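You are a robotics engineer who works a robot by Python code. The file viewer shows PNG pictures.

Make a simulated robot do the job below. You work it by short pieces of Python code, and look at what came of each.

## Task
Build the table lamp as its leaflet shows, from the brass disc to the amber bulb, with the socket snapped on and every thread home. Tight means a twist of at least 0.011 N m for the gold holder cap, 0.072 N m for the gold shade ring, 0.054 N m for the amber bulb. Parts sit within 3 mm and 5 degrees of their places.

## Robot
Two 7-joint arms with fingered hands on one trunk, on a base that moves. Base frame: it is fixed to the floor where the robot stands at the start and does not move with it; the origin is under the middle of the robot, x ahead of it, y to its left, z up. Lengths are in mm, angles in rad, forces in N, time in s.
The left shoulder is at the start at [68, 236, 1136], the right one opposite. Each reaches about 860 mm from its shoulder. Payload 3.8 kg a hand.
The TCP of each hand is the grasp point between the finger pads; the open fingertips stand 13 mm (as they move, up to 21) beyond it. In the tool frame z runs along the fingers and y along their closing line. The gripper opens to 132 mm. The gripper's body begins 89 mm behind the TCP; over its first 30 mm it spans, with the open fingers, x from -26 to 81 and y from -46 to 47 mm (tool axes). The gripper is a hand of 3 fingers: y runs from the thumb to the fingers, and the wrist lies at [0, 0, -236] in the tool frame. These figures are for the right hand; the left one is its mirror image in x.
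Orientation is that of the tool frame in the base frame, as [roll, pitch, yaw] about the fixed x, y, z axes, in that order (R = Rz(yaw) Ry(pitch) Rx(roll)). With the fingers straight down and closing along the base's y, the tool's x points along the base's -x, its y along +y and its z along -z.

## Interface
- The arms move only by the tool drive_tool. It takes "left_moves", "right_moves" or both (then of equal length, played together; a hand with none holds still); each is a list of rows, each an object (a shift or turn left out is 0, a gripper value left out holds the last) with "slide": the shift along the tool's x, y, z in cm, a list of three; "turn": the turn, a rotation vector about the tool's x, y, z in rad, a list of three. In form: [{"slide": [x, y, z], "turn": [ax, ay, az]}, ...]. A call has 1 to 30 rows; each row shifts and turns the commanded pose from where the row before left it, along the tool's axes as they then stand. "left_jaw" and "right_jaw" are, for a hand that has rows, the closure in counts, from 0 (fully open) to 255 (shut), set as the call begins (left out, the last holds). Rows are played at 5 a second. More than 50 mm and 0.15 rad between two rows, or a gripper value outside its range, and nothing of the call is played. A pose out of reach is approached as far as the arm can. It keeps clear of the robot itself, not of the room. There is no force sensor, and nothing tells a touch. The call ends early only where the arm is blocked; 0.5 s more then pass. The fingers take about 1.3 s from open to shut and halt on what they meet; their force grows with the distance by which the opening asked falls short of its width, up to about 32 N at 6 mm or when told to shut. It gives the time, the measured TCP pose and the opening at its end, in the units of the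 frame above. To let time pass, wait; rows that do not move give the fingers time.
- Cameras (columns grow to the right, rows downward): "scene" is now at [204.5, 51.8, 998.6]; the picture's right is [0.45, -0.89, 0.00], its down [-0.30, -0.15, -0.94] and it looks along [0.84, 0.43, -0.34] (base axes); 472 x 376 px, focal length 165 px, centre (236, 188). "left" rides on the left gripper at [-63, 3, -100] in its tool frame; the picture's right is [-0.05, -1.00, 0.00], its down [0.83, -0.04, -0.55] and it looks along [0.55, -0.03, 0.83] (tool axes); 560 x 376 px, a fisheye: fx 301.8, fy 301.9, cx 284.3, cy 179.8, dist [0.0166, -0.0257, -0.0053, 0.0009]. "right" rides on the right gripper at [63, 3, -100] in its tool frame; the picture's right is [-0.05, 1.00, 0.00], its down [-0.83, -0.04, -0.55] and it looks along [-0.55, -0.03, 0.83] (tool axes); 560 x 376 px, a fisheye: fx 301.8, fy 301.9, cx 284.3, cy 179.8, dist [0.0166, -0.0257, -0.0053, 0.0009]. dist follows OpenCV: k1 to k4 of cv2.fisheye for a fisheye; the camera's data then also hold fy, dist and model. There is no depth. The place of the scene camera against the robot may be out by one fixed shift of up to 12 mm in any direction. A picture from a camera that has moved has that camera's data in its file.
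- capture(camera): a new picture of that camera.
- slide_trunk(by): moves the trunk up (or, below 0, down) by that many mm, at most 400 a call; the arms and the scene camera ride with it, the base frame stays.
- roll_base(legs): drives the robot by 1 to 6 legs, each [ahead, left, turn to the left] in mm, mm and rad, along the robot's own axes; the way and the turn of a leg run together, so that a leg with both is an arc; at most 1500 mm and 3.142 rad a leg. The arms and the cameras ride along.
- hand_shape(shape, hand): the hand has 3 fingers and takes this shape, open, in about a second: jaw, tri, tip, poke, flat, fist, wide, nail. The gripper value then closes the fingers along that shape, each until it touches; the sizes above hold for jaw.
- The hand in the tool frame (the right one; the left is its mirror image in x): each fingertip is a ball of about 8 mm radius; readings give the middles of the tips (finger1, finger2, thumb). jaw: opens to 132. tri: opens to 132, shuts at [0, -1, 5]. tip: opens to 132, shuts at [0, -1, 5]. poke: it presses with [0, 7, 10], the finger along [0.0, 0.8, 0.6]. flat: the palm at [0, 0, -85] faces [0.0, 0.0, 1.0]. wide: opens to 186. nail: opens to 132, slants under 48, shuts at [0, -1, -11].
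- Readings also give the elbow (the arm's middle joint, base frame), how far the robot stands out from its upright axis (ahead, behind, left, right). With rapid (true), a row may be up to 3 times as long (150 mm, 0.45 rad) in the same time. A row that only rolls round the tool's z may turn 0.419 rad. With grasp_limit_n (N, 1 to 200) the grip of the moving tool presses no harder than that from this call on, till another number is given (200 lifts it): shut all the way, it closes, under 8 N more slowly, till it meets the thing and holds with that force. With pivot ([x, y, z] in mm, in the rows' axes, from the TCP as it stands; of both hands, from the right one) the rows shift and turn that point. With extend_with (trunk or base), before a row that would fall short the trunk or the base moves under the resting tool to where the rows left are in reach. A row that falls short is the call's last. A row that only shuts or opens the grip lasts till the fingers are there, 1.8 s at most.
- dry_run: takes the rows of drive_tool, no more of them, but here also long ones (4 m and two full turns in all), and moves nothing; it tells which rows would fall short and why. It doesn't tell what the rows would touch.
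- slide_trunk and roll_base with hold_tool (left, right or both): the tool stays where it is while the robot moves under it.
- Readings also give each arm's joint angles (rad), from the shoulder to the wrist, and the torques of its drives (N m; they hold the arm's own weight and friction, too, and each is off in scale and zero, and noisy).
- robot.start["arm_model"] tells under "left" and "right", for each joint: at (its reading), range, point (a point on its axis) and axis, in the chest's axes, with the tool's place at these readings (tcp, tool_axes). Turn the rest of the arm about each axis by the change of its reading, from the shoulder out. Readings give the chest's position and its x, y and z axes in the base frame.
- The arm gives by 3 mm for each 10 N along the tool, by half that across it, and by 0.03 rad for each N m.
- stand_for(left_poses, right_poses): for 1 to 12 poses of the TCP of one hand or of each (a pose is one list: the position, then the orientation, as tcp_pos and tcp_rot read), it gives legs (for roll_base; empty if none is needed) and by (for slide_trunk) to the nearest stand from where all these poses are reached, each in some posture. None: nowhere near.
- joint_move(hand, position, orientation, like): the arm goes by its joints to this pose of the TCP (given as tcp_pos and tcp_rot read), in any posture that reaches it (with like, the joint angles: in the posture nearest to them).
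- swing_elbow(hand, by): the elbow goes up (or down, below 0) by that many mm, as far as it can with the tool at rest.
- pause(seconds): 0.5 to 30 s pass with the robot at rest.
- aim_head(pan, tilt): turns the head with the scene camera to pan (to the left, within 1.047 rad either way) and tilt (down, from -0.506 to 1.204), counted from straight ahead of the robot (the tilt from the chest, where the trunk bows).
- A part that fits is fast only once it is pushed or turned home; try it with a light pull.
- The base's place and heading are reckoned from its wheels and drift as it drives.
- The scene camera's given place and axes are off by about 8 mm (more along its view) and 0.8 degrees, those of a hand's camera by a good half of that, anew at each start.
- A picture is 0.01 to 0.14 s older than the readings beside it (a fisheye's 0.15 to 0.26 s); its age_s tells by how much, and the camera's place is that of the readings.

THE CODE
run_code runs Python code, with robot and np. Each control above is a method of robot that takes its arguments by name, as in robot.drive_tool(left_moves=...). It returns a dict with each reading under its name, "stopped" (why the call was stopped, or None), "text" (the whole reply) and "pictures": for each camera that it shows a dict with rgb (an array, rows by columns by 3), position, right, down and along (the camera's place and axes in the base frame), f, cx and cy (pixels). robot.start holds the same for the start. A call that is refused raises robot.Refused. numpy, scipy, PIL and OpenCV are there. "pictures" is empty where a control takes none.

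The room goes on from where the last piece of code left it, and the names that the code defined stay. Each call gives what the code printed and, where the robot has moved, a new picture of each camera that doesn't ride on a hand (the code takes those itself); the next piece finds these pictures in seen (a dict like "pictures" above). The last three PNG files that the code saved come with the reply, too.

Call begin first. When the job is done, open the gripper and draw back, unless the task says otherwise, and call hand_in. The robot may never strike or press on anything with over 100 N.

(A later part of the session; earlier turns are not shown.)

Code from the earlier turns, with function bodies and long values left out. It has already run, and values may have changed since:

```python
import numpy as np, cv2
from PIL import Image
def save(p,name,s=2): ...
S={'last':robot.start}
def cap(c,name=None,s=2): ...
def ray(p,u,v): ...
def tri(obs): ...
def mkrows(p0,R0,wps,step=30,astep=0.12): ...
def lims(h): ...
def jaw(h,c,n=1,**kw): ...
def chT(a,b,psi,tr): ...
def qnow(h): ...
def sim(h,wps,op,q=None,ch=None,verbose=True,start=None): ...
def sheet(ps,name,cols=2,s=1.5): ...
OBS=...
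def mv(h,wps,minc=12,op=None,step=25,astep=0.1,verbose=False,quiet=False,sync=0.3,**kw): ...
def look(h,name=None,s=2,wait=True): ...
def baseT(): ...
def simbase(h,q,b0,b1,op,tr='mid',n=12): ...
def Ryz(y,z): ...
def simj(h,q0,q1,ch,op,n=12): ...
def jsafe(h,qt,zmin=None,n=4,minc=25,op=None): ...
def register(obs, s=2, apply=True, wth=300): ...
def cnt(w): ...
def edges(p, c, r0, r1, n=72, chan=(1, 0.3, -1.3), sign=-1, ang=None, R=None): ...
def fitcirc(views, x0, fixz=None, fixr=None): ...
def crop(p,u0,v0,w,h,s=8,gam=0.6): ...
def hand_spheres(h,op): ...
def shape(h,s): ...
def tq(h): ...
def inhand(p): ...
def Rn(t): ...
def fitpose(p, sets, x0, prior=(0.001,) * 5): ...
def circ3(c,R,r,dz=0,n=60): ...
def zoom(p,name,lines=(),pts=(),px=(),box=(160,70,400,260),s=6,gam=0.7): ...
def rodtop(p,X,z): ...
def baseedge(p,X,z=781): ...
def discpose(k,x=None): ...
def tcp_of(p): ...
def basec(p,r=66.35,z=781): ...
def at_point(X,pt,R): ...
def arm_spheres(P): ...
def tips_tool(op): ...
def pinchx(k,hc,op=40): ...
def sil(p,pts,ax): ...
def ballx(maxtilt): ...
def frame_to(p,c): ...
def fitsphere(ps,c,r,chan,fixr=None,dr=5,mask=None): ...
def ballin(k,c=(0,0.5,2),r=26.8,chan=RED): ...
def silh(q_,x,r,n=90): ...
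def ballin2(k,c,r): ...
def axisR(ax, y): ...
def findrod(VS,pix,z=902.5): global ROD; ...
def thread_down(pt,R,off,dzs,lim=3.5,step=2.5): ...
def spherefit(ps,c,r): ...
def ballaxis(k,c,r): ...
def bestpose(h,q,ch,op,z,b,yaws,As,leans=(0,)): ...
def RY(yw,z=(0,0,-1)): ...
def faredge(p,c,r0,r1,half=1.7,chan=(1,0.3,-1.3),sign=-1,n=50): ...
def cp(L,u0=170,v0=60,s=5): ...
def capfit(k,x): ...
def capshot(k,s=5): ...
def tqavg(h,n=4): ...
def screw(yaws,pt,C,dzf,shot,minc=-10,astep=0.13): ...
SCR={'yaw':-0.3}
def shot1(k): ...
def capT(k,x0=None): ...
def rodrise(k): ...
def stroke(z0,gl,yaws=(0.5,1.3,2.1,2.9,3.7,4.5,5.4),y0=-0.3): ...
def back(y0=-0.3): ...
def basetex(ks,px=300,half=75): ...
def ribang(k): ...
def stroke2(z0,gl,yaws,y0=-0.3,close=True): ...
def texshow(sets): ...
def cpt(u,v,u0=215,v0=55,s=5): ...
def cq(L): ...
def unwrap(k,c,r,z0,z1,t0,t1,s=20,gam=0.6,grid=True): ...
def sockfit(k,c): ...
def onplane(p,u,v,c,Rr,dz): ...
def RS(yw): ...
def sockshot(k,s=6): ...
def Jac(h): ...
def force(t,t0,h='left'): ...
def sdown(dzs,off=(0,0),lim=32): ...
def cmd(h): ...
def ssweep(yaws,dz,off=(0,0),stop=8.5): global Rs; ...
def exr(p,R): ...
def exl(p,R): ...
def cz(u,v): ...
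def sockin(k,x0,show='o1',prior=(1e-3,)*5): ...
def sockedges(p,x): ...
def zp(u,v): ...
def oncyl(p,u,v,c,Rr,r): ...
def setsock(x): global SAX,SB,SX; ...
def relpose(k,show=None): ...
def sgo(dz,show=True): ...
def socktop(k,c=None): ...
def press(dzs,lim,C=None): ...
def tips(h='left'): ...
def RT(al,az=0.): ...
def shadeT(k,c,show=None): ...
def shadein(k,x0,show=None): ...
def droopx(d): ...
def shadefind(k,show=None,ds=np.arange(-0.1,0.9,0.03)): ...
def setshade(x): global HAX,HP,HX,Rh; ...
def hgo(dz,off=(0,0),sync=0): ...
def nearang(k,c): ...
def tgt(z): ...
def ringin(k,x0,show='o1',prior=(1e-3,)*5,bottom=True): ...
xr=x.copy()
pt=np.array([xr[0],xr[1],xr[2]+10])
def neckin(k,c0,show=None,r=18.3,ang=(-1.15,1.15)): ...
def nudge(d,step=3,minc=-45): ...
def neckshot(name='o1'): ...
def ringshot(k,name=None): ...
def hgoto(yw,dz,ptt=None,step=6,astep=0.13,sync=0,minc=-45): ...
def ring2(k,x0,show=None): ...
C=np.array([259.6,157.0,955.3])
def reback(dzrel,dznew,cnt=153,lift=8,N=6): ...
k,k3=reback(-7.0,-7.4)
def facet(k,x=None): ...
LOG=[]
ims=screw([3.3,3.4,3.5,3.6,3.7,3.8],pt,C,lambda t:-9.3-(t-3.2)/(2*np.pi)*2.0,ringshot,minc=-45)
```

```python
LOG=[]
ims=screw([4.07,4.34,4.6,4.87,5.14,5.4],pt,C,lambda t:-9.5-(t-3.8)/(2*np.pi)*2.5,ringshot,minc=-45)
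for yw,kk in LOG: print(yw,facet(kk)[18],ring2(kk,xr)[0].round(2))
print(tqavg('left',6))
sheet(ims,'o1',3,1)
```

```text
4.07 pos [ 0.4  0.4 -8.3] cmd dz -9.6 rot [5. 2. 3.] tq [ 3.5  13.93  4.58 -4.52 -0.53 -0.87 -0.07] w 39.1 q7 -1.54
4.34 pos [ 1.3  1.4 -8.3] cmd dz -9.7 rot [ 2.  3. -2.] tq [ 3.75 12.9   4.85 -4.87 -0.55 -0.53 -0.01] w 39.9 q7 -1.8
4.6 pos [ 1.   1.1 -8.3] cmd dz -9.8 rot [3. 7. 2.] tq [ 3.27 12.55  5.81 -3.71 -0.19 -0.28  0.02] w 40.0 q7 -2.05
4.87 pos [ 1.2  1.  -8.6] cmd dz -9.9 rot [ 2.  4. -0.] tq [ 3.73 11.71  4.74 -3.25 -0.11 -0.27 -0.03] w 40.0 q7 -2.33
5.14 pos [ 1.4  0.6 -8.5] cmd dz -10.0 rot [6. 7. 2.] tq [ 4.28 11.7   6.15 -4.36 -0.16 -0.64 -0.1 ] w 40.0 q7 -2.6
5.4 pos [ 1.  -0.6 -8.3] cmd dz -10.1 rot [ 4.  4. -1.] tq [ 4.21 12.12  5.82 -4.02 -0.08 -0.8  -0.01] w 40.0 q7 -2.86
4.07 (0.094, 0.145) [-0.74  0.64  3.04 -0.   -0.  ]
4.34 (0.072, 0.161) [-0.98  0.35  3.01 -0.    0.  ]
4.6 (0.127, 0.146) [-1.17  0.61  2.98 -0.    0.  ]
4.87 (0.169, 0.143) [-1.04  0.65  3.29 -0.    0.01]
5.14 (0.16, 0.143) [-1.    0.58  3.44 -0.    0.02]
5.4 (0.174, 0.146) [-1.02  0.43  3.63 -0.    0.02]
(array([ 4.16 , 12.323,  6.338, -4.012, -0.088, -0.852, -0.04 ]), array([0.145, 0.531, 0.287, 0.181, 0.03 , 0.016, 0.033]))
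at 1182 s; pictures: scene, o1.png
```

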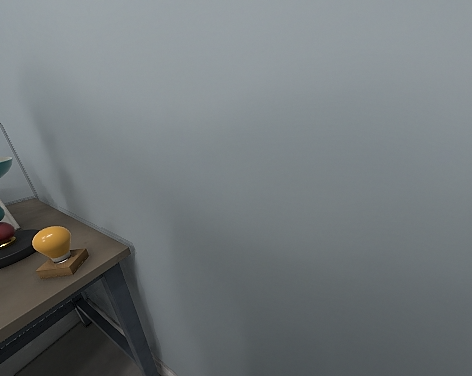

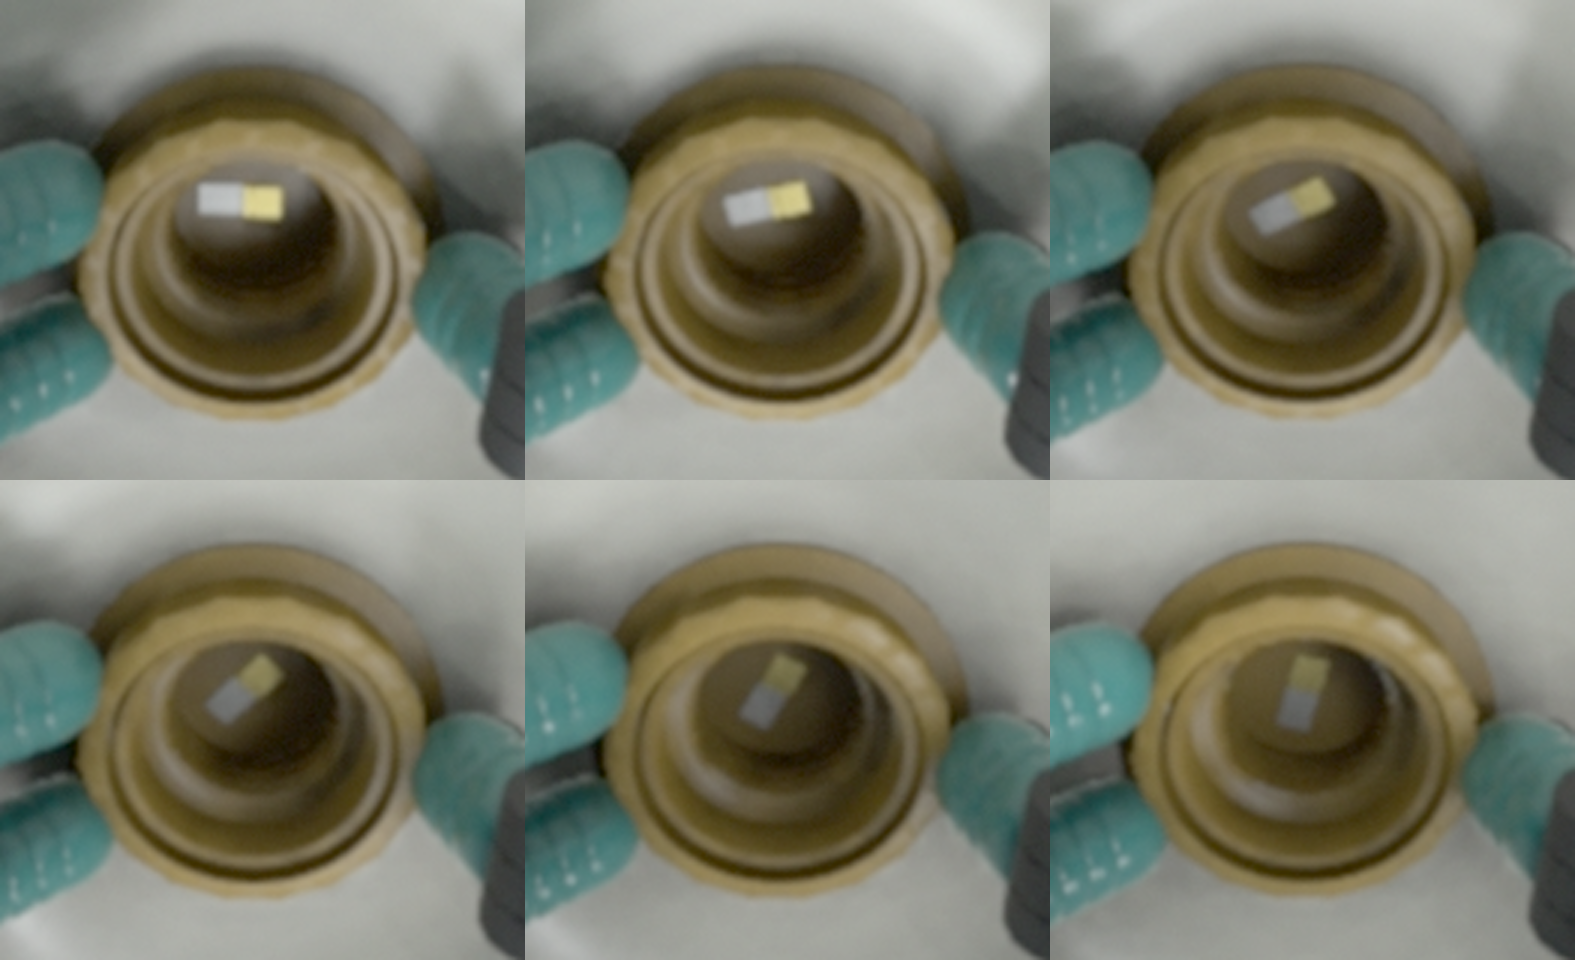

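```python
C=np.array([259.9,157.2,955.3])
k,k3=reback(-8.5,-9.2,cnt=156)
save(k,'k1.png',2)
print(facet(k3)[18])
LOG=[]
ims=[ringshot(k3)]+screw([-0.05,0.2,0.45,0.7,0.95],pt,C,lambda t:-9.8-(t+0.3)/(2*np.pi)*2.5,ringshot,minc=-45)
for yw,kk in LOG: print(yw,facet(kk)[18],ring2(kk,xr)[0].round(2))
sheet(ims,'o1',3,1)
```

```text
[ 1.9 -1.2 -9. ]
open 49.4
[ 0.6 -1.8  2.2]
[ 0.5  0.9 -0.7]
ring [-1.53  1.94 12.09  0.    0.02] 0.1 [259.6 157.8 957.6]
[ 0.8  0.1 -8.7]
[-1.267  0.872  3.802  0.001  0.019] 0.1
shut 39.4
[-1.417  1.113  3.522  0.001  0.021] 0.1
(0.161, -0.088)
-0.05 pos [ 0.1 -1.5 -9.1] cmd dz -9.9 rot [-0. -2. -3.] tq [ 2.91 13.45  2.58 -2.12  0.19  0.41 -0.08] w 38.9 q7 2.51
0.2 pos [-0.1 -1.7 -9. ] cmd dz -10.0 rot [-2.  3.  0.] tq [ 2.14 14.25  4.02 -3.08  0.07  0.31  0.03] w 38.6 q7 2.27
0.45 pos [ 1.2 -1.1 -8.1] cmd dz -10.1 rot [-4.  4. -3.] tq [ 2.71 14.28  3.58 -3.65 -0.1   0.32 -0.03] w 38.2 q7 2.01
0.7 pos [ 1.  -1.3 -8.2] cmd dz -10.2 rot [-3.  2. -2.] tq [ 2.83 14.14  3.65 -2.86 -0.09  0.23 -0.03] w 38.1 q7 1.77
0.95 pos [-0.8 -2.1 -8.8] cmd dz -10.3 rot [-3. -0. -6.] tq [ 2.31 14.98  2.68 -4.25 -0.57  0.06 -0.02] w 38.0 q7 1.53
-0.05 (0.17, -0.092) [-1.21  1.4   3.31  0.    0.02]
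0.2 (0.21, -0.102) [-1.23  1.36  3.51  0.    0.03]
0.45 (0.257, -0.107) [-1.25  1.4   3.43  0.    0.03]
0.7 (0.271, -0.124) [-1.25  1.36  3.17  0.    0.  ]
0.95 (0.267, -0.119) [-1.32  1.69  3.51 -0.    0.02]
at 1205 s; pictures: scene, k1.png, o1.png
```

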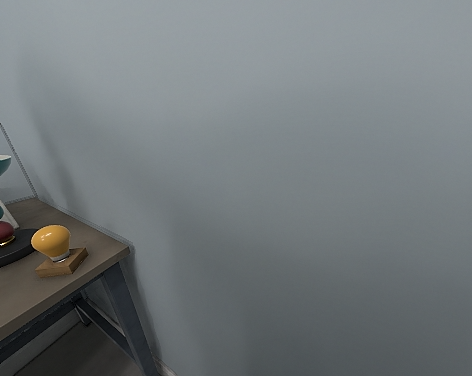

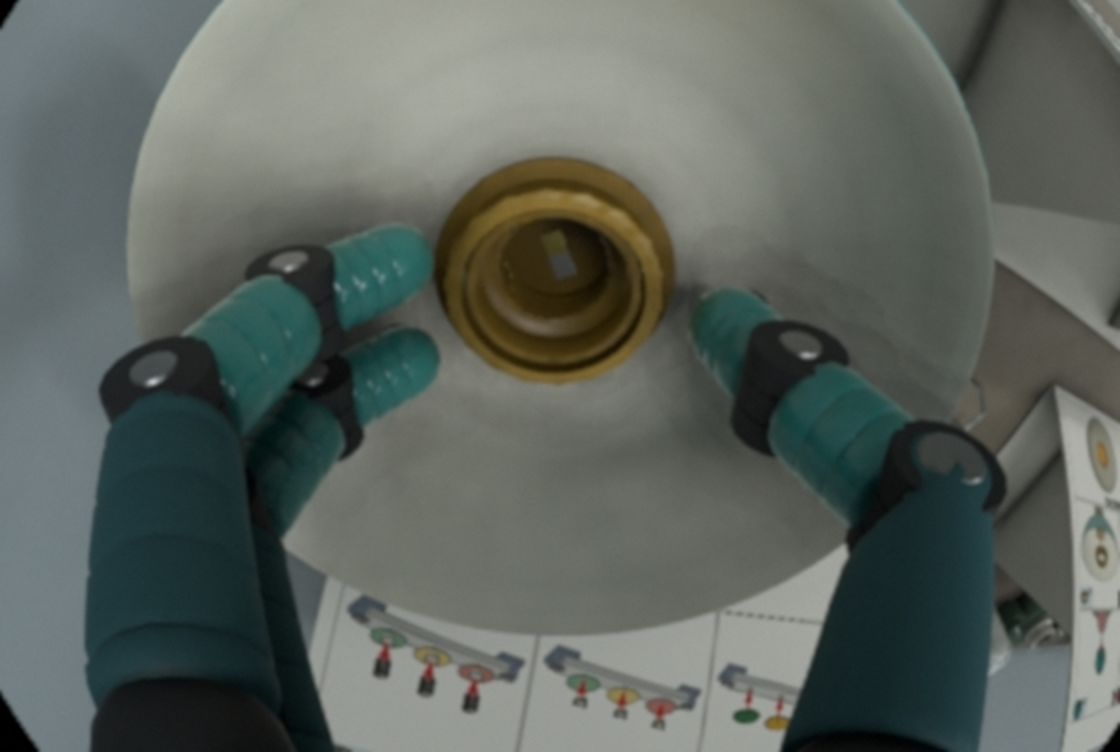

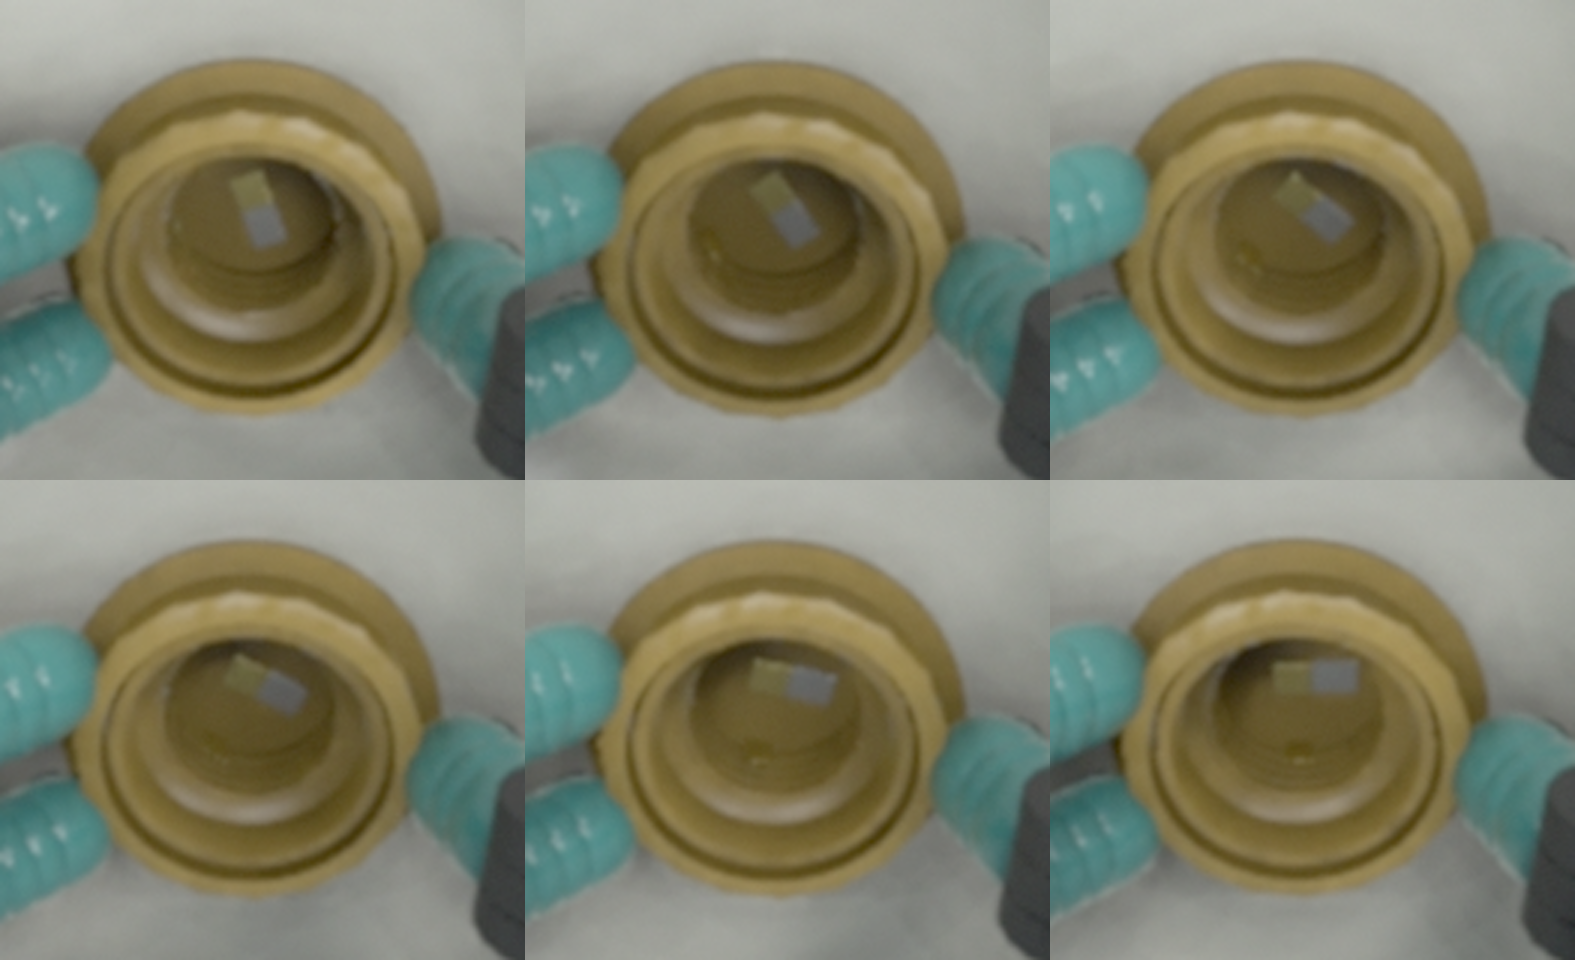

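```python
LOG=[]
ims=screw([1.2,1.45,1.7,1.95,2.2,2.45],pt,C,lambda t:-10.5-(t-0.95)/(2*np.pi)*2.5,ringshot,minc=-45)
for yw,kk in LOG: print(yw,facet(kk)[18],ring2(kk,xr)[0].round(2))
sheet(ims,'o1',3,1)
```

```text
1.2 pos [ 0.1 -1.6 -9.6] cmd dz -10.6 rot [-0.  1. -1.] tq [ 2.39 14.41  3.91 -3.6  -0.22  0.02 -0.01] w 38.0 q7 1.3
1.45 pos [-0.1 -1.6 -9.8] cmd dz -10.7 rot [-1.  5. -5.] tq [ 3.17 14.6   3.24 -3.94 -0.35  0.17  0.  ] w 38.0 q7 1.04
1.7 pos [-1.5 -2.  -9.6] cmd dz -10.8 rot [-1.  6.  0.] tq [ 1.87 13.83  3.61 -2.86 -0.36  0.09 -0.03] w 37.6 q7 0.8
1.95 pos [-1.5 -1.5 -9.6] cmd dz -10.9 rot [-1.  4.  2.] tq [ 2.89 14.24  3.67 -4.11 -0.55  0.   -0.17] w 37.2 q7 0.56
2.2 pos [-1.1 -0.4 -9. ] cmd dz -11.0 rot [0. 4. 5.] tq [ 3.15 13.9   4.52 -3.82 -0.13 -0.1  -0.21] w 37.3 q7 0.31
2.45 pos [-0.7  0.5 -9.9] cmd dz -11.1 rot [2. 5. 5.] tq [ 2.38 13.11  4.43 -2.95 -0.08 -0.38 -0.21] w 37.9 q7 0.06
1.2 (0.304, -0.117) [-1.31  1.56  3.54 -0.    0.02]
1.45 (0.228, -0.093) [-1.27  1.55  3.54 -0.    0.02]
1.7 (0.203, -0.101) [-1.29  1.21  3.57  0.    0.02]
1.95 (0.185, -0.124) [-0.83  1.15  4.01 -0.    0.02]
2.2 (0.182, 0.069) [ 0.62  1.16  4.17 -0.    0.03]
2.45 (0.128, -0.104) [ 0.31  1.25  4.13 -0.    0.03]
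at 1212 s; pictures: scene, o1.png
```

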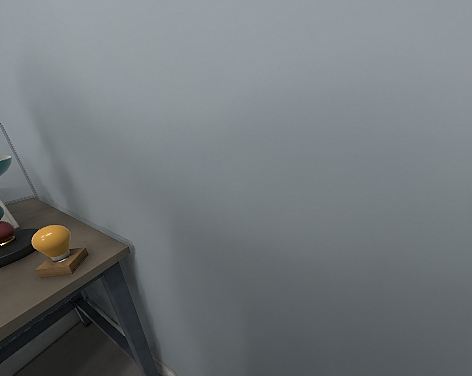

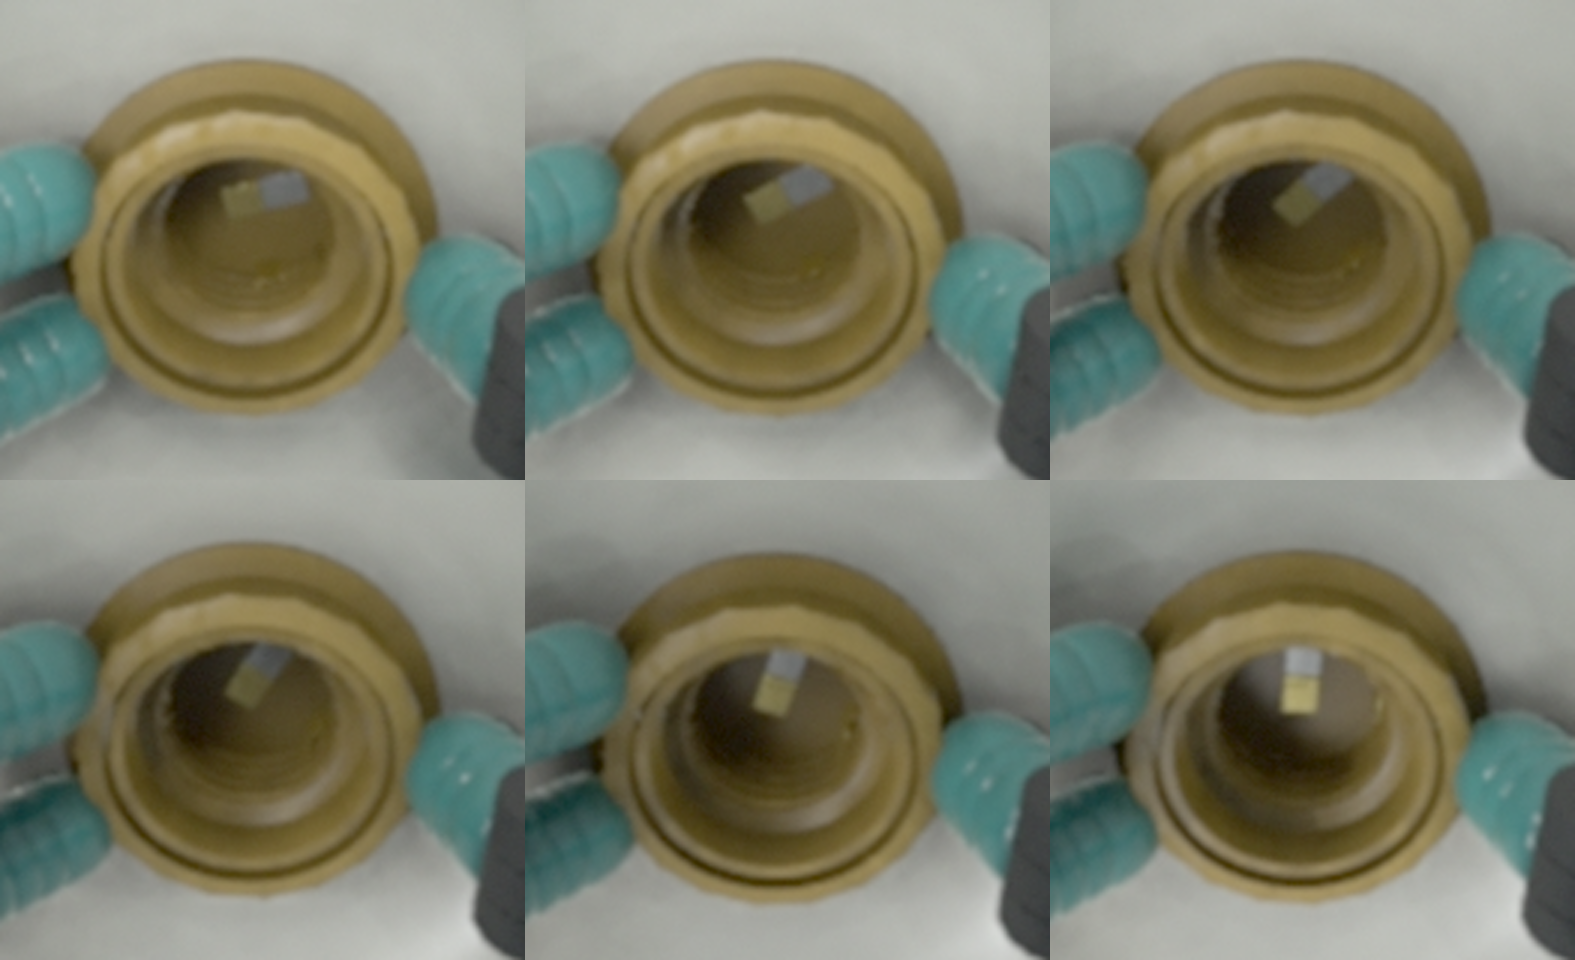

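```python
print(tqavg('left',6))
LOG=[]
ims=screw([2.52,2.59,2.66,2.73,2.80,2.87],pt,C,lambda t:-11.1,ringshot,minc=-45)
for yw,kk in LOG: print(yw,facet(kk)[18],ring2(kk,xr)[0].round(2))
print(tqavg('left',6))
sheet(ims,'o1',3,1)
```

```text
(array([ 3.373, 12.195,  4.295, -3.078, -0.085, -0.155, -0.277]), array([0.226, 0.274, 0.252, 0.213, 0.032, 0.037, 0.027]))
2.52 pos [-0.9  0.4 -9.9] cmd dz -11.1 rot [-3.  3.  6.] tq [ 3.44 12.39  4.13 -2.5   0.15  0.15 -0.21] w 38.1 q7 -0.01
2.59 pos [-1.  -0.5 -9.1] cmd dz -11.1 rot [-2.  4.  6.] tq [ 3.12 12.94  4.59 -3.45 -0.25 -0.06 -0.18] w 37.5 q7 -0.07
2.66 pos [-1.  -0.8 -9. ] cmd dz -11.1 rot [-1.  9.  8.] tq [ 3.28 14.17  4.84 -4.54 -0.53 -0.64 -0.26] w 37.5 q7 -0.14
2.73 pos [-1.1 -1.4 -9.3] cmd dz -11.1 rot [3. 4. 6.] tq [ 3.92 13.51  4.56 -4.58 -0.54 -0.78 -0.27] w 37.6 q7 -0.21
2.8 pos [-2.9 -2.8 -9.1] cmd dz -11.1 rot [2. 7. 6.] tq [ 3.53 14.18  4.51 -4.16 -0.45 -0.79 -0.26] w 37.5 q7 -0.28
2.87 pos [-3.  -2.5 -9. ] cmd dz -11.1 rot [ 1. 10.  7.] tq [ 3.24 14.33  3.85 -4.12 -0.61 -0.51 -0.32] w 37.5 q7 -0.35
2.52 (0.112, 0.138) [ 0.15  1.17  4.06 -0.    0.03]
2.59 (0.112, 0.058) [-0.93  1.18  4.11 -0.    0.03]
2.66 (0.14, 0.006) [-1.1   1.49  4.3  -0.    0.03]
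2.73 (0.188, -0.036) [-1.23  1.6   4.31 -0.    0.03]
2.8 (0.217, -0.089) [-1.89  1.73  4.41 -0.    0.03]
2.87 (0.15, -0.144) [-1.98  1.54  4.44 -0.    0.03]
(array([ 3.088, 14.07 ,  4.173, -4.37 , -0.632, -0.49 , -0.293]), array([0.253, 0.137, 0.13 , 0.139, 0.027, 0.042, 0.026]))
at 1225 s; pictures: scene, o1.png
```

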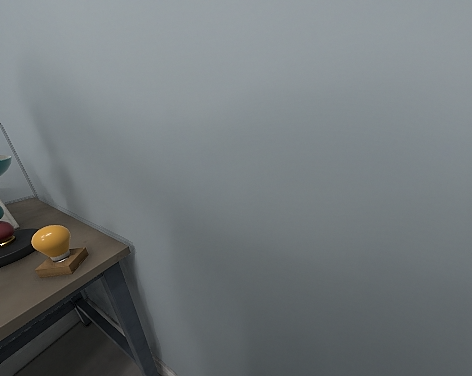

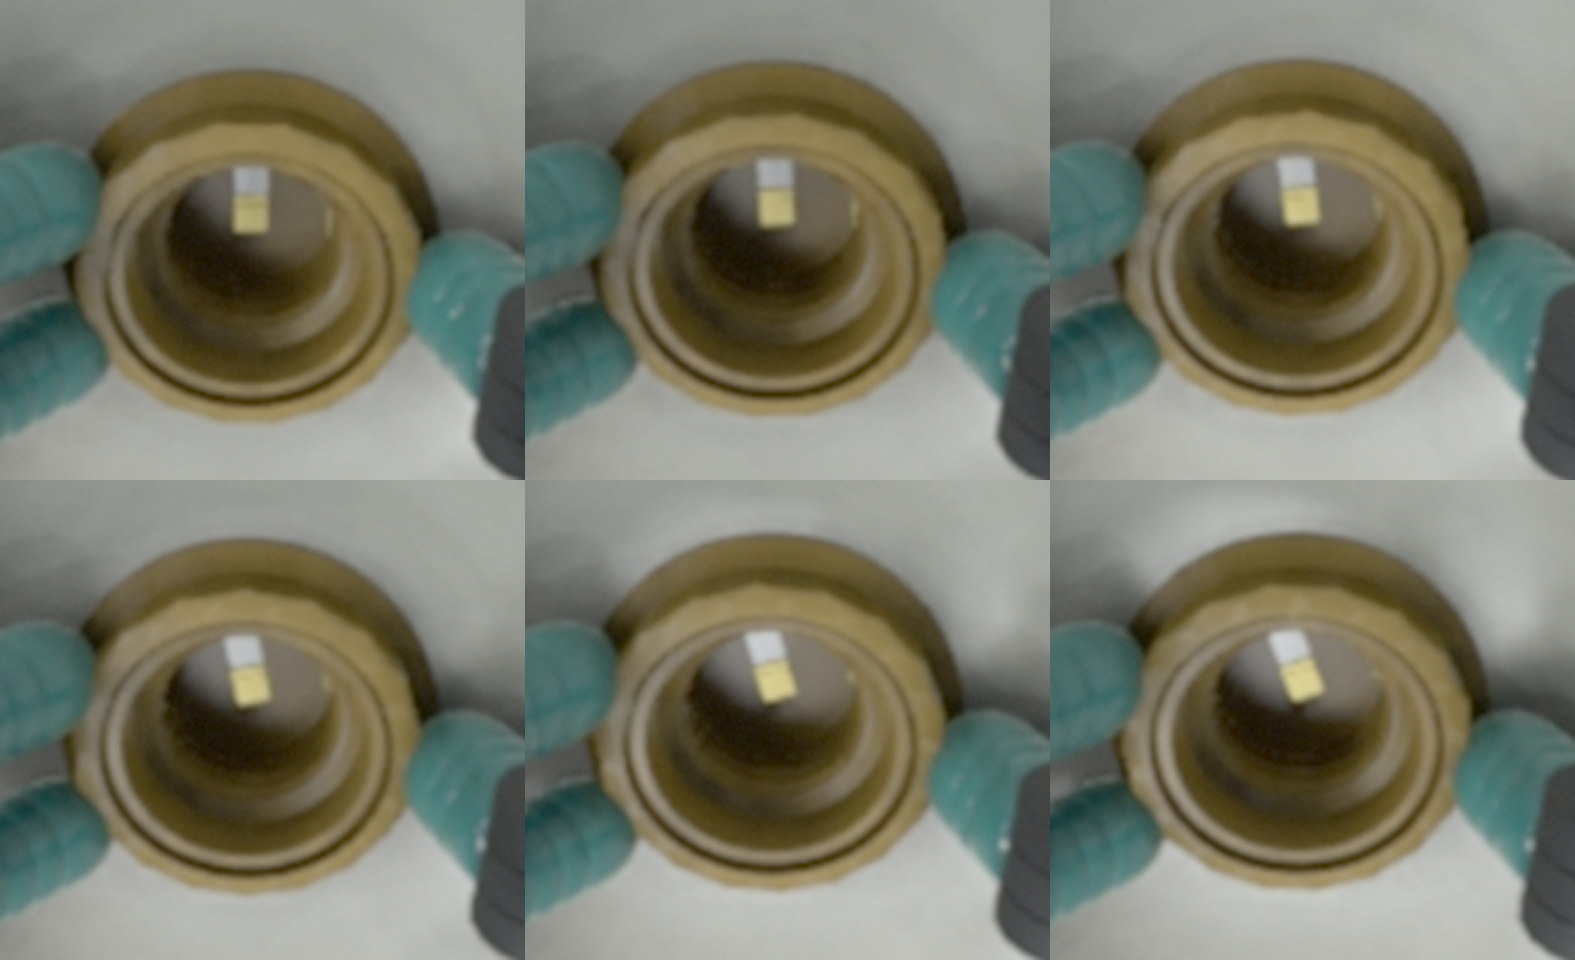

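```python
jaw('left',156,2,grasp_limit_n=6); print(S['last']['left_grip_width'])
print(hgoto(SCR['yaw'],0,step=3,sync=0.5))
print(tqavg('left',4))
print(hgoto(SCR['yaw'],20,step=6,sync=0.5))
ka=look('left')
print(hgoto(1.57,60,step=12,sync=0.5))
kb=look('left','k1')
x,e=ring2(ka,xr+[0,0,30,0,0],'o1'); Pk,Rk=tcp_of(ka); print(x.round(2),e,(Pk+Rk@x[:3]).round(1))
print(shadeT(kb,C-[0,0,10]))
```

```text
51.7
[ 0.7 -1.8  1.8]
(array([ 3.185, 12.825,  4.247, -3.497, -0.048, -0.01 , -0.05 ]), array([0.51 , 0.309, 0.225, 0.205, 0.038, 0.023, 0.007]))
[ 0.2  0.5 20.4]
[-0.7 -0.1 59.1]
[ 0.81  1.07 35.22 -0.    0.06] 0.1 [259.  156.6 955.8]
(array([258.874, 158.212, 944.555,   0.015,  -0.001]), np.float64(0.57))
at 1235 s; pictures: scene, k1.png, o1.png
```

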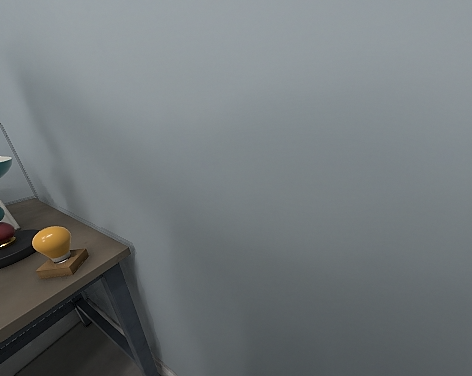

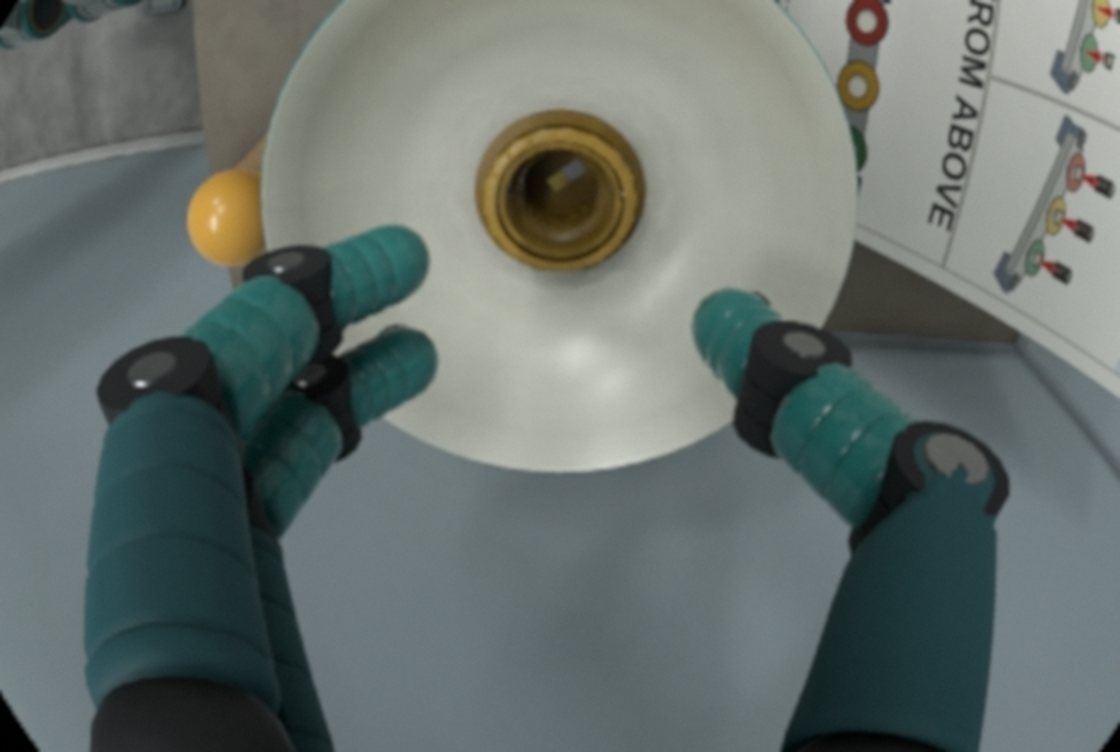

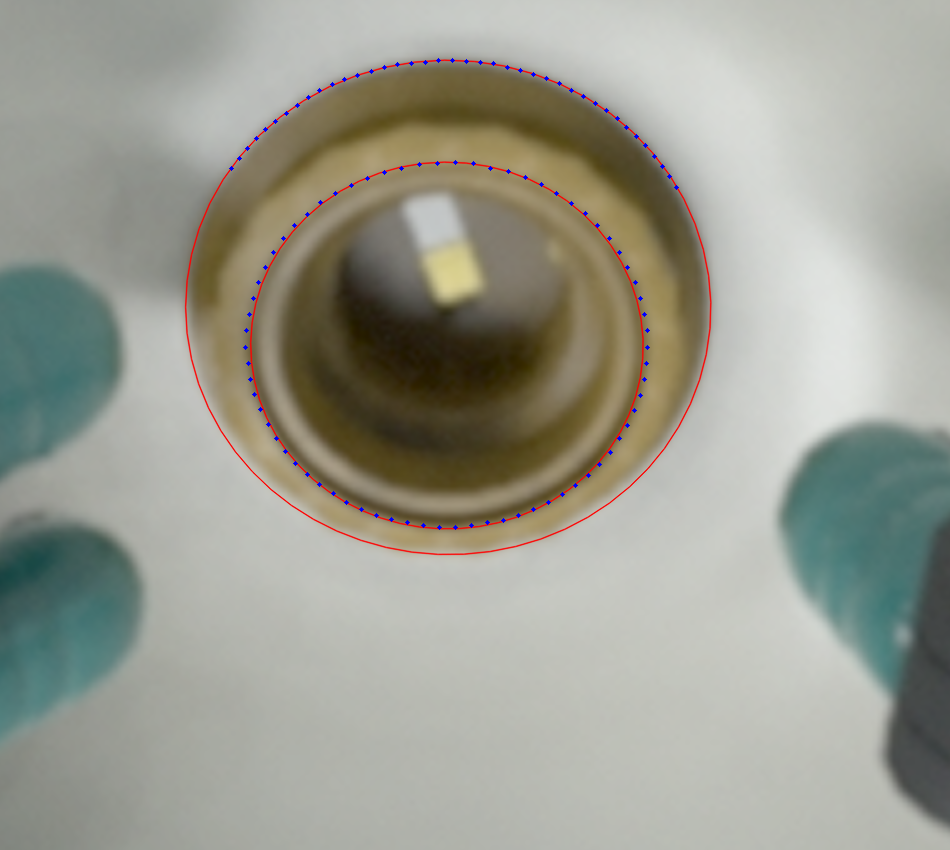

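```python
jaw('left',60,1,grasp_limit_n=200)
mv('left',[(np.array([259,158,1090.]),RY(1.57))],step=15,minc=5,sync=0.5)
print(OBS.keys() if isinstance(OBS,dict) else OBS)
q0=qnow('left')
for a in (-450,-490,-530,-570):
    ch=chT(a,387,-1.6,'top'); print('base',a)
    for yw in (1.57,0.8):
        ok,worst,q=sim('left',[(np.array([259,158,1090.]),RY(1.57)),(np.array([75,113,1060.]),RY(yw)),(np.array([75,113,920.]),RY(yw)),(np.array([75,113,840.]),RY(yw))],80,q=q0,ch=ch,verbose=(yw==1.57))
        print(yw,ok,round(worst),q.round(2))
```

```text
left at [ 258.8  158.6 1092.5] err [-0.2  0.6  2.5] [ 2.  1. -1.] w 99.8 q [ 0.66  2.24 -1.06  1.28 -0.86  1.41  0.92] dq 0.01 {'tip-shadel': 88, 'fin-shadel': 98} 
dict_keys(['wallR', 'wallB', 'three', 'yard', 'tab', 'cyl'])
base -450
 -> [ 259.  158. 1090.] err 0.0 q [ 0.66  2.23 -1.06  1.29 -0.87  1.4   0.94] lim 0.33 elb [  65.  383. 1358.] {'tip-shadel': 87, 'fin-shadel': 97, 'box-wallR': 110, 'tip-yard': 114}
 -> [  75.  113. 1060.] err 0.0 q [ 0.6   2.35 -0.82  1.95 -0.93  1.19  1.53] lim 0.21 elb [  40.  395. 1391.] {'box-wallR': 65, 'wrist-wallR': 77, 'tip-shadel': 82, 'ring-wallR': 83}
 -> [ 75. 113. 920.] err 0.0 q [ 0.44  2.12 -0.91  2.01 -1.22  0.9   1.7 ] lim 0.44 elb [  78.  353. 1334.] {'tip-bulb': 32, 'fin-shadel': 37, 'fin-bulb': 42, 'tip-shadel': 60}
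 -> [ 75. 113. 840.] err 0.0 q [ 0.37  1.93 -0.94  1.95 -1.43  0.82  1.82] lim 0.57 elb [ 100.  334. 1276.] {'tip-bulb': -10, 'fin-bulb': -8, 'fin-shadel': 45, 'body-shadel': 61}
1.57 True -10 [ 0.37  1.93 -0.94  1.95 -1.43  0.82  1.82]
0.8 True -17 [ 0.14  1.92 -0.71  1.94 -1.42  0.82  2.58]
base -490
 -> [ 259.  158. 1090.] err 0.0 q [ 0.64  2.12 -1.02  1.05 -0.92  1.5   0.83] lim 0.45 elb [  40.  362. 1331.] {'tip-shadel': 87, 'fin-shadel': 97, 'box-wallR': 110, 'tip-yard': 114}
 -> [  75.  113. 1060.] err 0.0 q [ 0.62  2.32 -0.88  1.83 -0.94  1.22  1.42] lim 0.25 elb [   8.  392. 1381.] {'box-wallR': 65, 'wrist-wallR': 77, 'tip-shadel': 82, 'ring-wallR': 83}
 -> [ 75. 113. 920.] err 0.0 q [ 0.49  2.11 -1.    1.88 -1.15  0.91  1.54] lim 0.46 elb [  41.  355. 1329.] {'tip-bulb': 32, 'fin-shadel': 37, 'fin-bulb': 42, 'tip-shadel': 60}
 -> [ 75. 113. 840.] err 0.0 q [ 0.42  1.93 -1.04  1.82 -1.32  0.81  1.63] lim 0.64 elb [  60.  335. 1276.] {'tip-bulb': -10, 'fin-bulb': -8, 'fin-shadel': 45, 'body-shadel': 61}
1.57 True -10 [ 0.42  1.93 -1.04  1.82 -1.32  0.81  1.63]
0.8 True -17 [ 0.27  1.93 -0.89  1.82 -1.31  0.81  2.4 ]
base -530
 -> [ 259.  158. 1090.] err 0.0 q [ 0.68  1.93 -0.86  0.7  -1.14  1.66  0.7 ] lim 0.35 elb [  16.  328. 1287.] {'tip-shadel': 87, 'fin-shadel': 97, 'box-wallR': 110, 'tip-yard': 114}
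 -> [  75.  113. 1060.] err 0.0 q [ 0.59  2.28 -0.9   1.68 -0.92  1.25  1.29] lim 0.28 elb [ -26.  384. 1374.] {'box-wallR': 65, 'wrist-wallR': 77, 'tip-shadel': 82, 'ring-wallR': 83}
 -> [ 75. 113. 920.] err 0.0 q [ 0.48  2.08 -1.03  1.74 -1.08  0.94  1.39] lim 0.48 elb [   4.  352. 1322.] {'tip-bulb': 32, 'fin-shadel': 37, 'fin-bulb': 42, 'tip-shadel': 60}
 -> [ 75. 113. 840.] err 0.0 q [ 0.42  1.91 -1.06  1.68 -1.21  0.82  1.46] lim 0.65 elb [  22.  334. 1271.] {'tip-bulb': -10, 'fin-bulb': -8, 'fin-shadel': 45, 'body-shadel': 61}
1.57 True -10 [ 0.42  1.91 -1.06  1.68 -1.21  0.82  1.46]
0.8 True -17 [ 0.33  1.91 -0.97  1.68 -1.21  0.83  2.23]
base -570
 -> [ 259.  158. 1090.] err 14.8 q [ 1.38  1.7  -1.58  0.21 -1.17  1.73  0.43] lim 0.18 elb [ -32.  260. 1264.] {'tip-shadel': 84, 'fin-shadel': 94, 'tip-yard': 106, 'fin-yard': 110}
 -> [  75.  113. 1060.] err 2.7 q [ 1.44  2.14 -1.5   1.54 -1.22  1.5   1.3 ] lim 0.43 elb [ -30.  393. 1306.] {'box-wallR': 65, 'wrist-wallR': 77, 'tip-shadel': 82, 'ring-wallR': 83}
 -> [ 75. 113. 920.] err 0.0 q [ 1.31  2.03 -1.78  1.59 -1.17  1.06  1.3 ] lim 0.54 elb [ -23.  361. 1292.] {'tip-bulb': 32, 'fin-shadel': 37, 'fin-bulb': 42, 'tip-shadel': 60}
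 -> [ 75. 113. 840.] err 0.0 q [ 1.21  1.88 -1.91  1.52 -1.11  0.82  1.26] lim 0.66 elb [ -19.  322. 1269.] {'tip-bulb': -10, 'fin-bulb': -8, 'fin-shadel': 45, 'body-shadel': 61}
1.57 False -10 [ 1.21  1.88 -1.91  1.52 -1.11  0.82  1.26]
0.8 False -17 [ 1.19  1.88 -1.89  1.53 -1.11  0.83  2.03]
at 1237 s; pictures: scene
```

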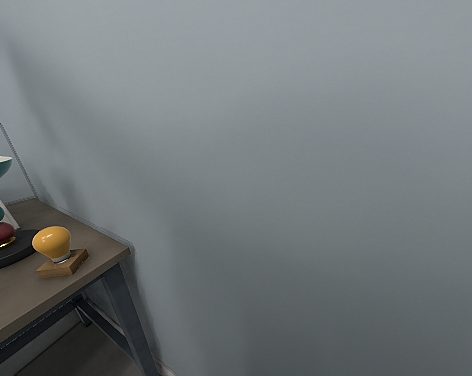

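```python
print(lims('left'))
p0,R0=cmd('left')
wps=[(np.array([75,113,1050.]),RY(1.57)),(np.array([75,113,920.]),RY(1.57)),(np.array([75,113,835.]),RY(1.57))]
rows=mkrows(p0,R0,wps,40,0.1)
r=robot.dry_run(left_moves=rows); print(r['text'])
```

```text
(array([-1.152, -0.401, -2.566,  0.035, -2.862, -2.007, -3.002]), array([2.967, 2.566, 2.566, 2.513, 2.862, 2.007, 3.002]))
every row is in reach
left fingertips at the last pose, as now bent (base frame): [[501.0, -62.0, 828.0], [510.0, -84.0, 829.0], [614.0, -31.0, 829.0]]
at 1237 s; pictures: scene
```

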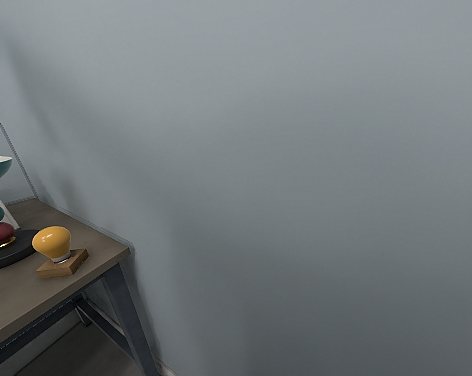

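```python
mv('left',[(np.array([75,130,1060.]),RY(1.57))],step=25,minc=20,sync=0.5)
b1=look('left','b1')
mv('left',[(np.array([75,200,960.]),RY(1.57))],step=20,minc=15,sync=0.5)
b2=look('left','b2')
```

```text
left at [  76.4  130.7 1059.4] err [ 1.4  0.7 -0.6] [ 2. -2. -1.] w 99.8 q [ 0.64  2.43 -0.89  1.99 -0.89  1.15  1.47] dq 0.0 {'tip-shadel': 72, 'fin-shadel': 78} 
left at [ 73.4 197.8 959.5] err [-1.6 -2.2 -0.5] [-0.  1. -1.] w 99.8 q [ 0.6   2.45 -1.21  2.22 -1.04  0.76  1.45] dq 0.01 {'fin-shadel': 38, 'tip-shadel': 45}
at 1242 s; pictures: scene, b1.png, b2.png
```

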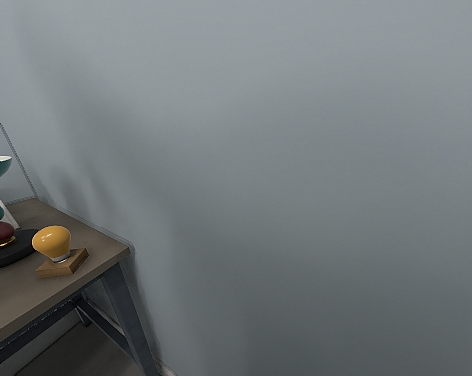

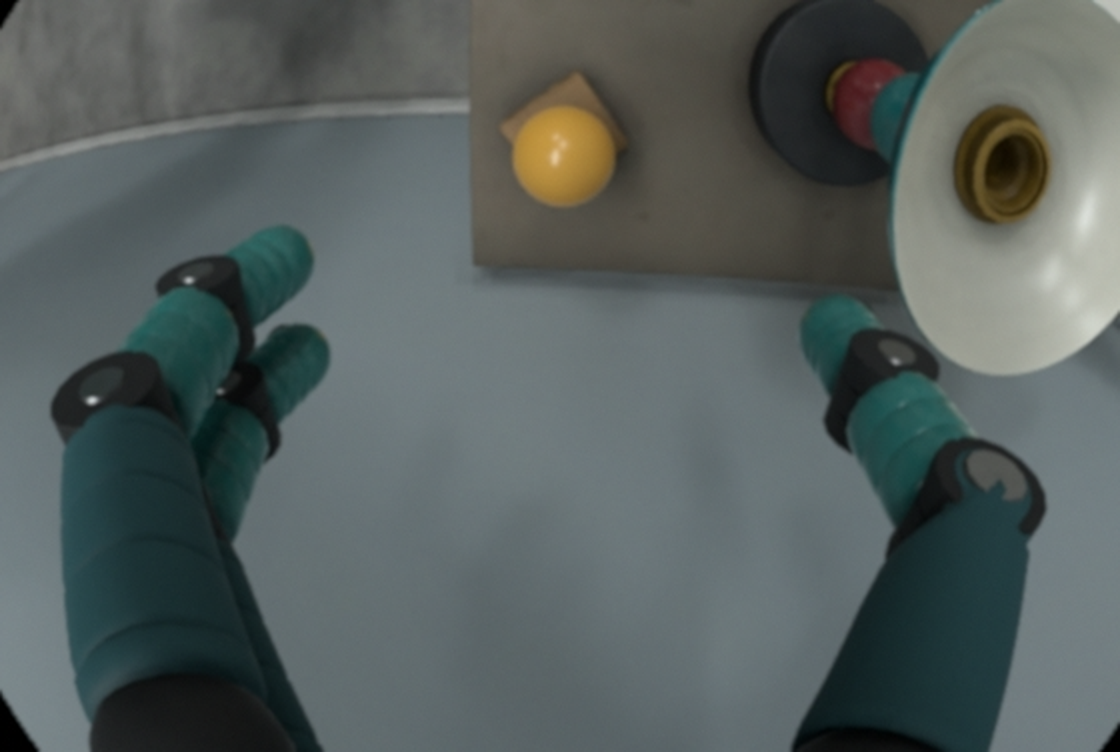

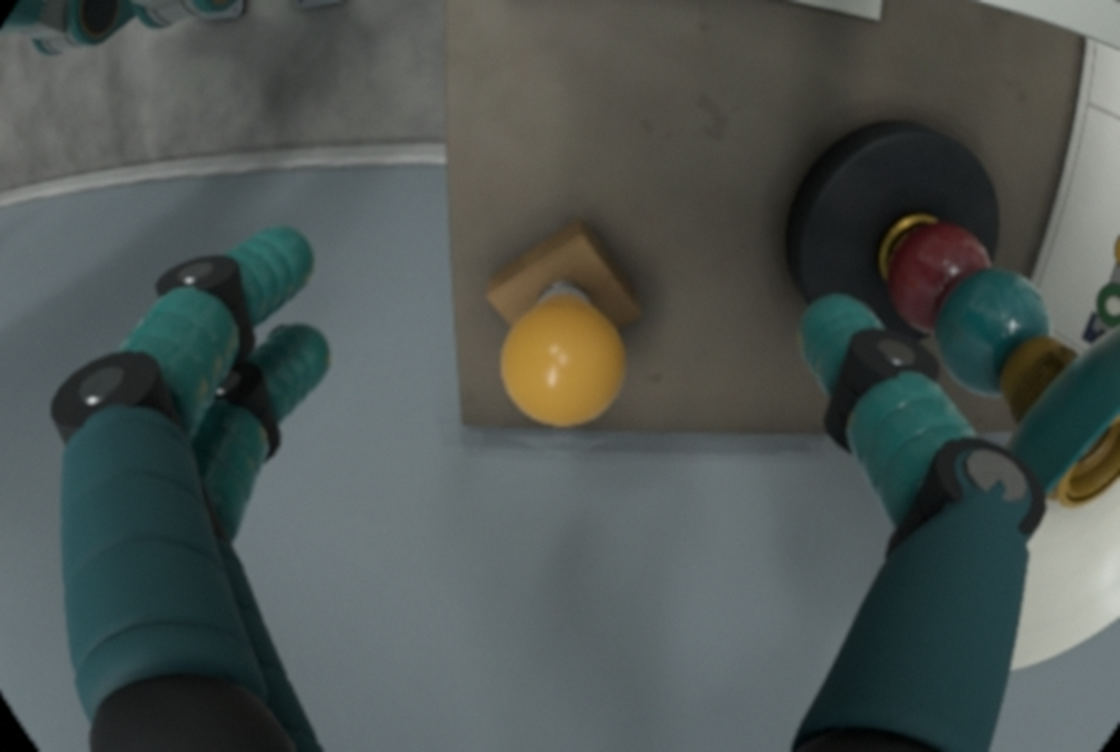

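```python
g=tri([(b1,563/2,155/2),(b2,563/2,363/2)]) if False else None
```

```text
at 1242 s; pictures: none, as the robot has not moved
```

```python
g,e=tri([(b1,563/2,155/2),(b2,563/2,363/2)]); print(g,e)
xb,e=spherefit([b1,b2],g,26.5); print(xb.round(2),e)
# side view: camera farther out in +b, tool tilted towards the wall
Rv=RY(1.57,(0,-0.45,-1))
sim('left',[(np.array([60,215,900.]),Rv)],100,start=cmd('left'))
Rv2=RY(1.57,(0,-0.7,-1))
sim('left',[(np.array([65,190,870.]),Rv2)],100,start=cmd('left'))
```

```text
[ 75.485 110.623 840.73 ] [0.3, 0.3]
[ 75.35 109.82 839.3   27.39] 0.34
 -> [ 60. 215. 900.] err 0.0 q [ 0.73  2.45 -1.79  2.39 -1.18  0.01  1.25] lim 0.11 elb [  30.  438. 1385.] {'fin-yard': 30, 'body-yard': 51, 'tip-yard': 54, 'fin-shadel': 63}
 -> [ 65. 190. 870.] err 0.0 q [ 0.74  2.29 -1.94  2.31 -1.31 -0.33  1.3 ] lim 0.2 elb [  61.  413. 1350.] {'body-yard': 28, 'fin-yard': 33, 'cam-yard': 38, 'tip-bulb': 47}
at 1242 s; pictures: none, as the robot has not moved
```

```python
jaw('left',95,1)
Rb=RY(1.57); gp=np.array([0,1.1,4.0])
mv('left',[(at_point([xb[0],xb[1],950],gp,Rb),Rb)],step=15,minc=15,sync=0.5)
b3=look('left')
mv('left',[(at_point([xb[0],xb[1],890],gp,Rb),Rb)],step=12,minc=3,sync=0.5)
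b4=look('left','b4')
xb2,e=spherefit([b1,b2,b3,b4],xb[:3],27.4); print(xb2.round(2),e)
for kk in (b2,b3,b4):
    Pk,Rk=tcp_of(kk); x,e=ballin2(kk,Rk.T@(xb[:3]-Pk),27.4); print(x.round(2),(Pk+Rk@x).round(1))
sc=cap('scene'); print(sc['position'])
Image.fromarray(cv2.resize(np.ascontiguousarray(sc['rgb'][190:300,0:130]),None,fx=8,fy=8,interpolation=cv2.INTER_CUBIC)).save('o1.png')
```

```text
left at [ 77.2 110.7 955.2] err [0.8 0.9 1.2] [ 3.  1. -1.] w 81.9 q [ 0.52  2.2  -0.92  2.   -1.12  0.96  1.63] dq 0.02 {'fin-shadel': 38, 'tip-shadel': 52} 
left at [ 76.1 109.9 892. ] err [-0.4  0.1 -2. ] [ 2.  1. -1.] w 81.9 q [ 0.44  2.06 -0.94  1.98 -1.27  0.87  1.72] dq 0.01 {'tip-bulb': 5, 'fin-bulb': 15} 
[ 75.73 109.19 837.98  27.48] 0.24
[ 87.39  -3.05 120.3 ] [ 74.9 109.8 839.3]
[  1.32   1.26 115.91] [ 76.  109.3 839.4]
[ 0.63  0.24 54.18] [ 75.6 109.3 838.1]
[  89.2 -164.4 1068.8]
at 1248 s; pictures: scene, b4.png, o1.png
```

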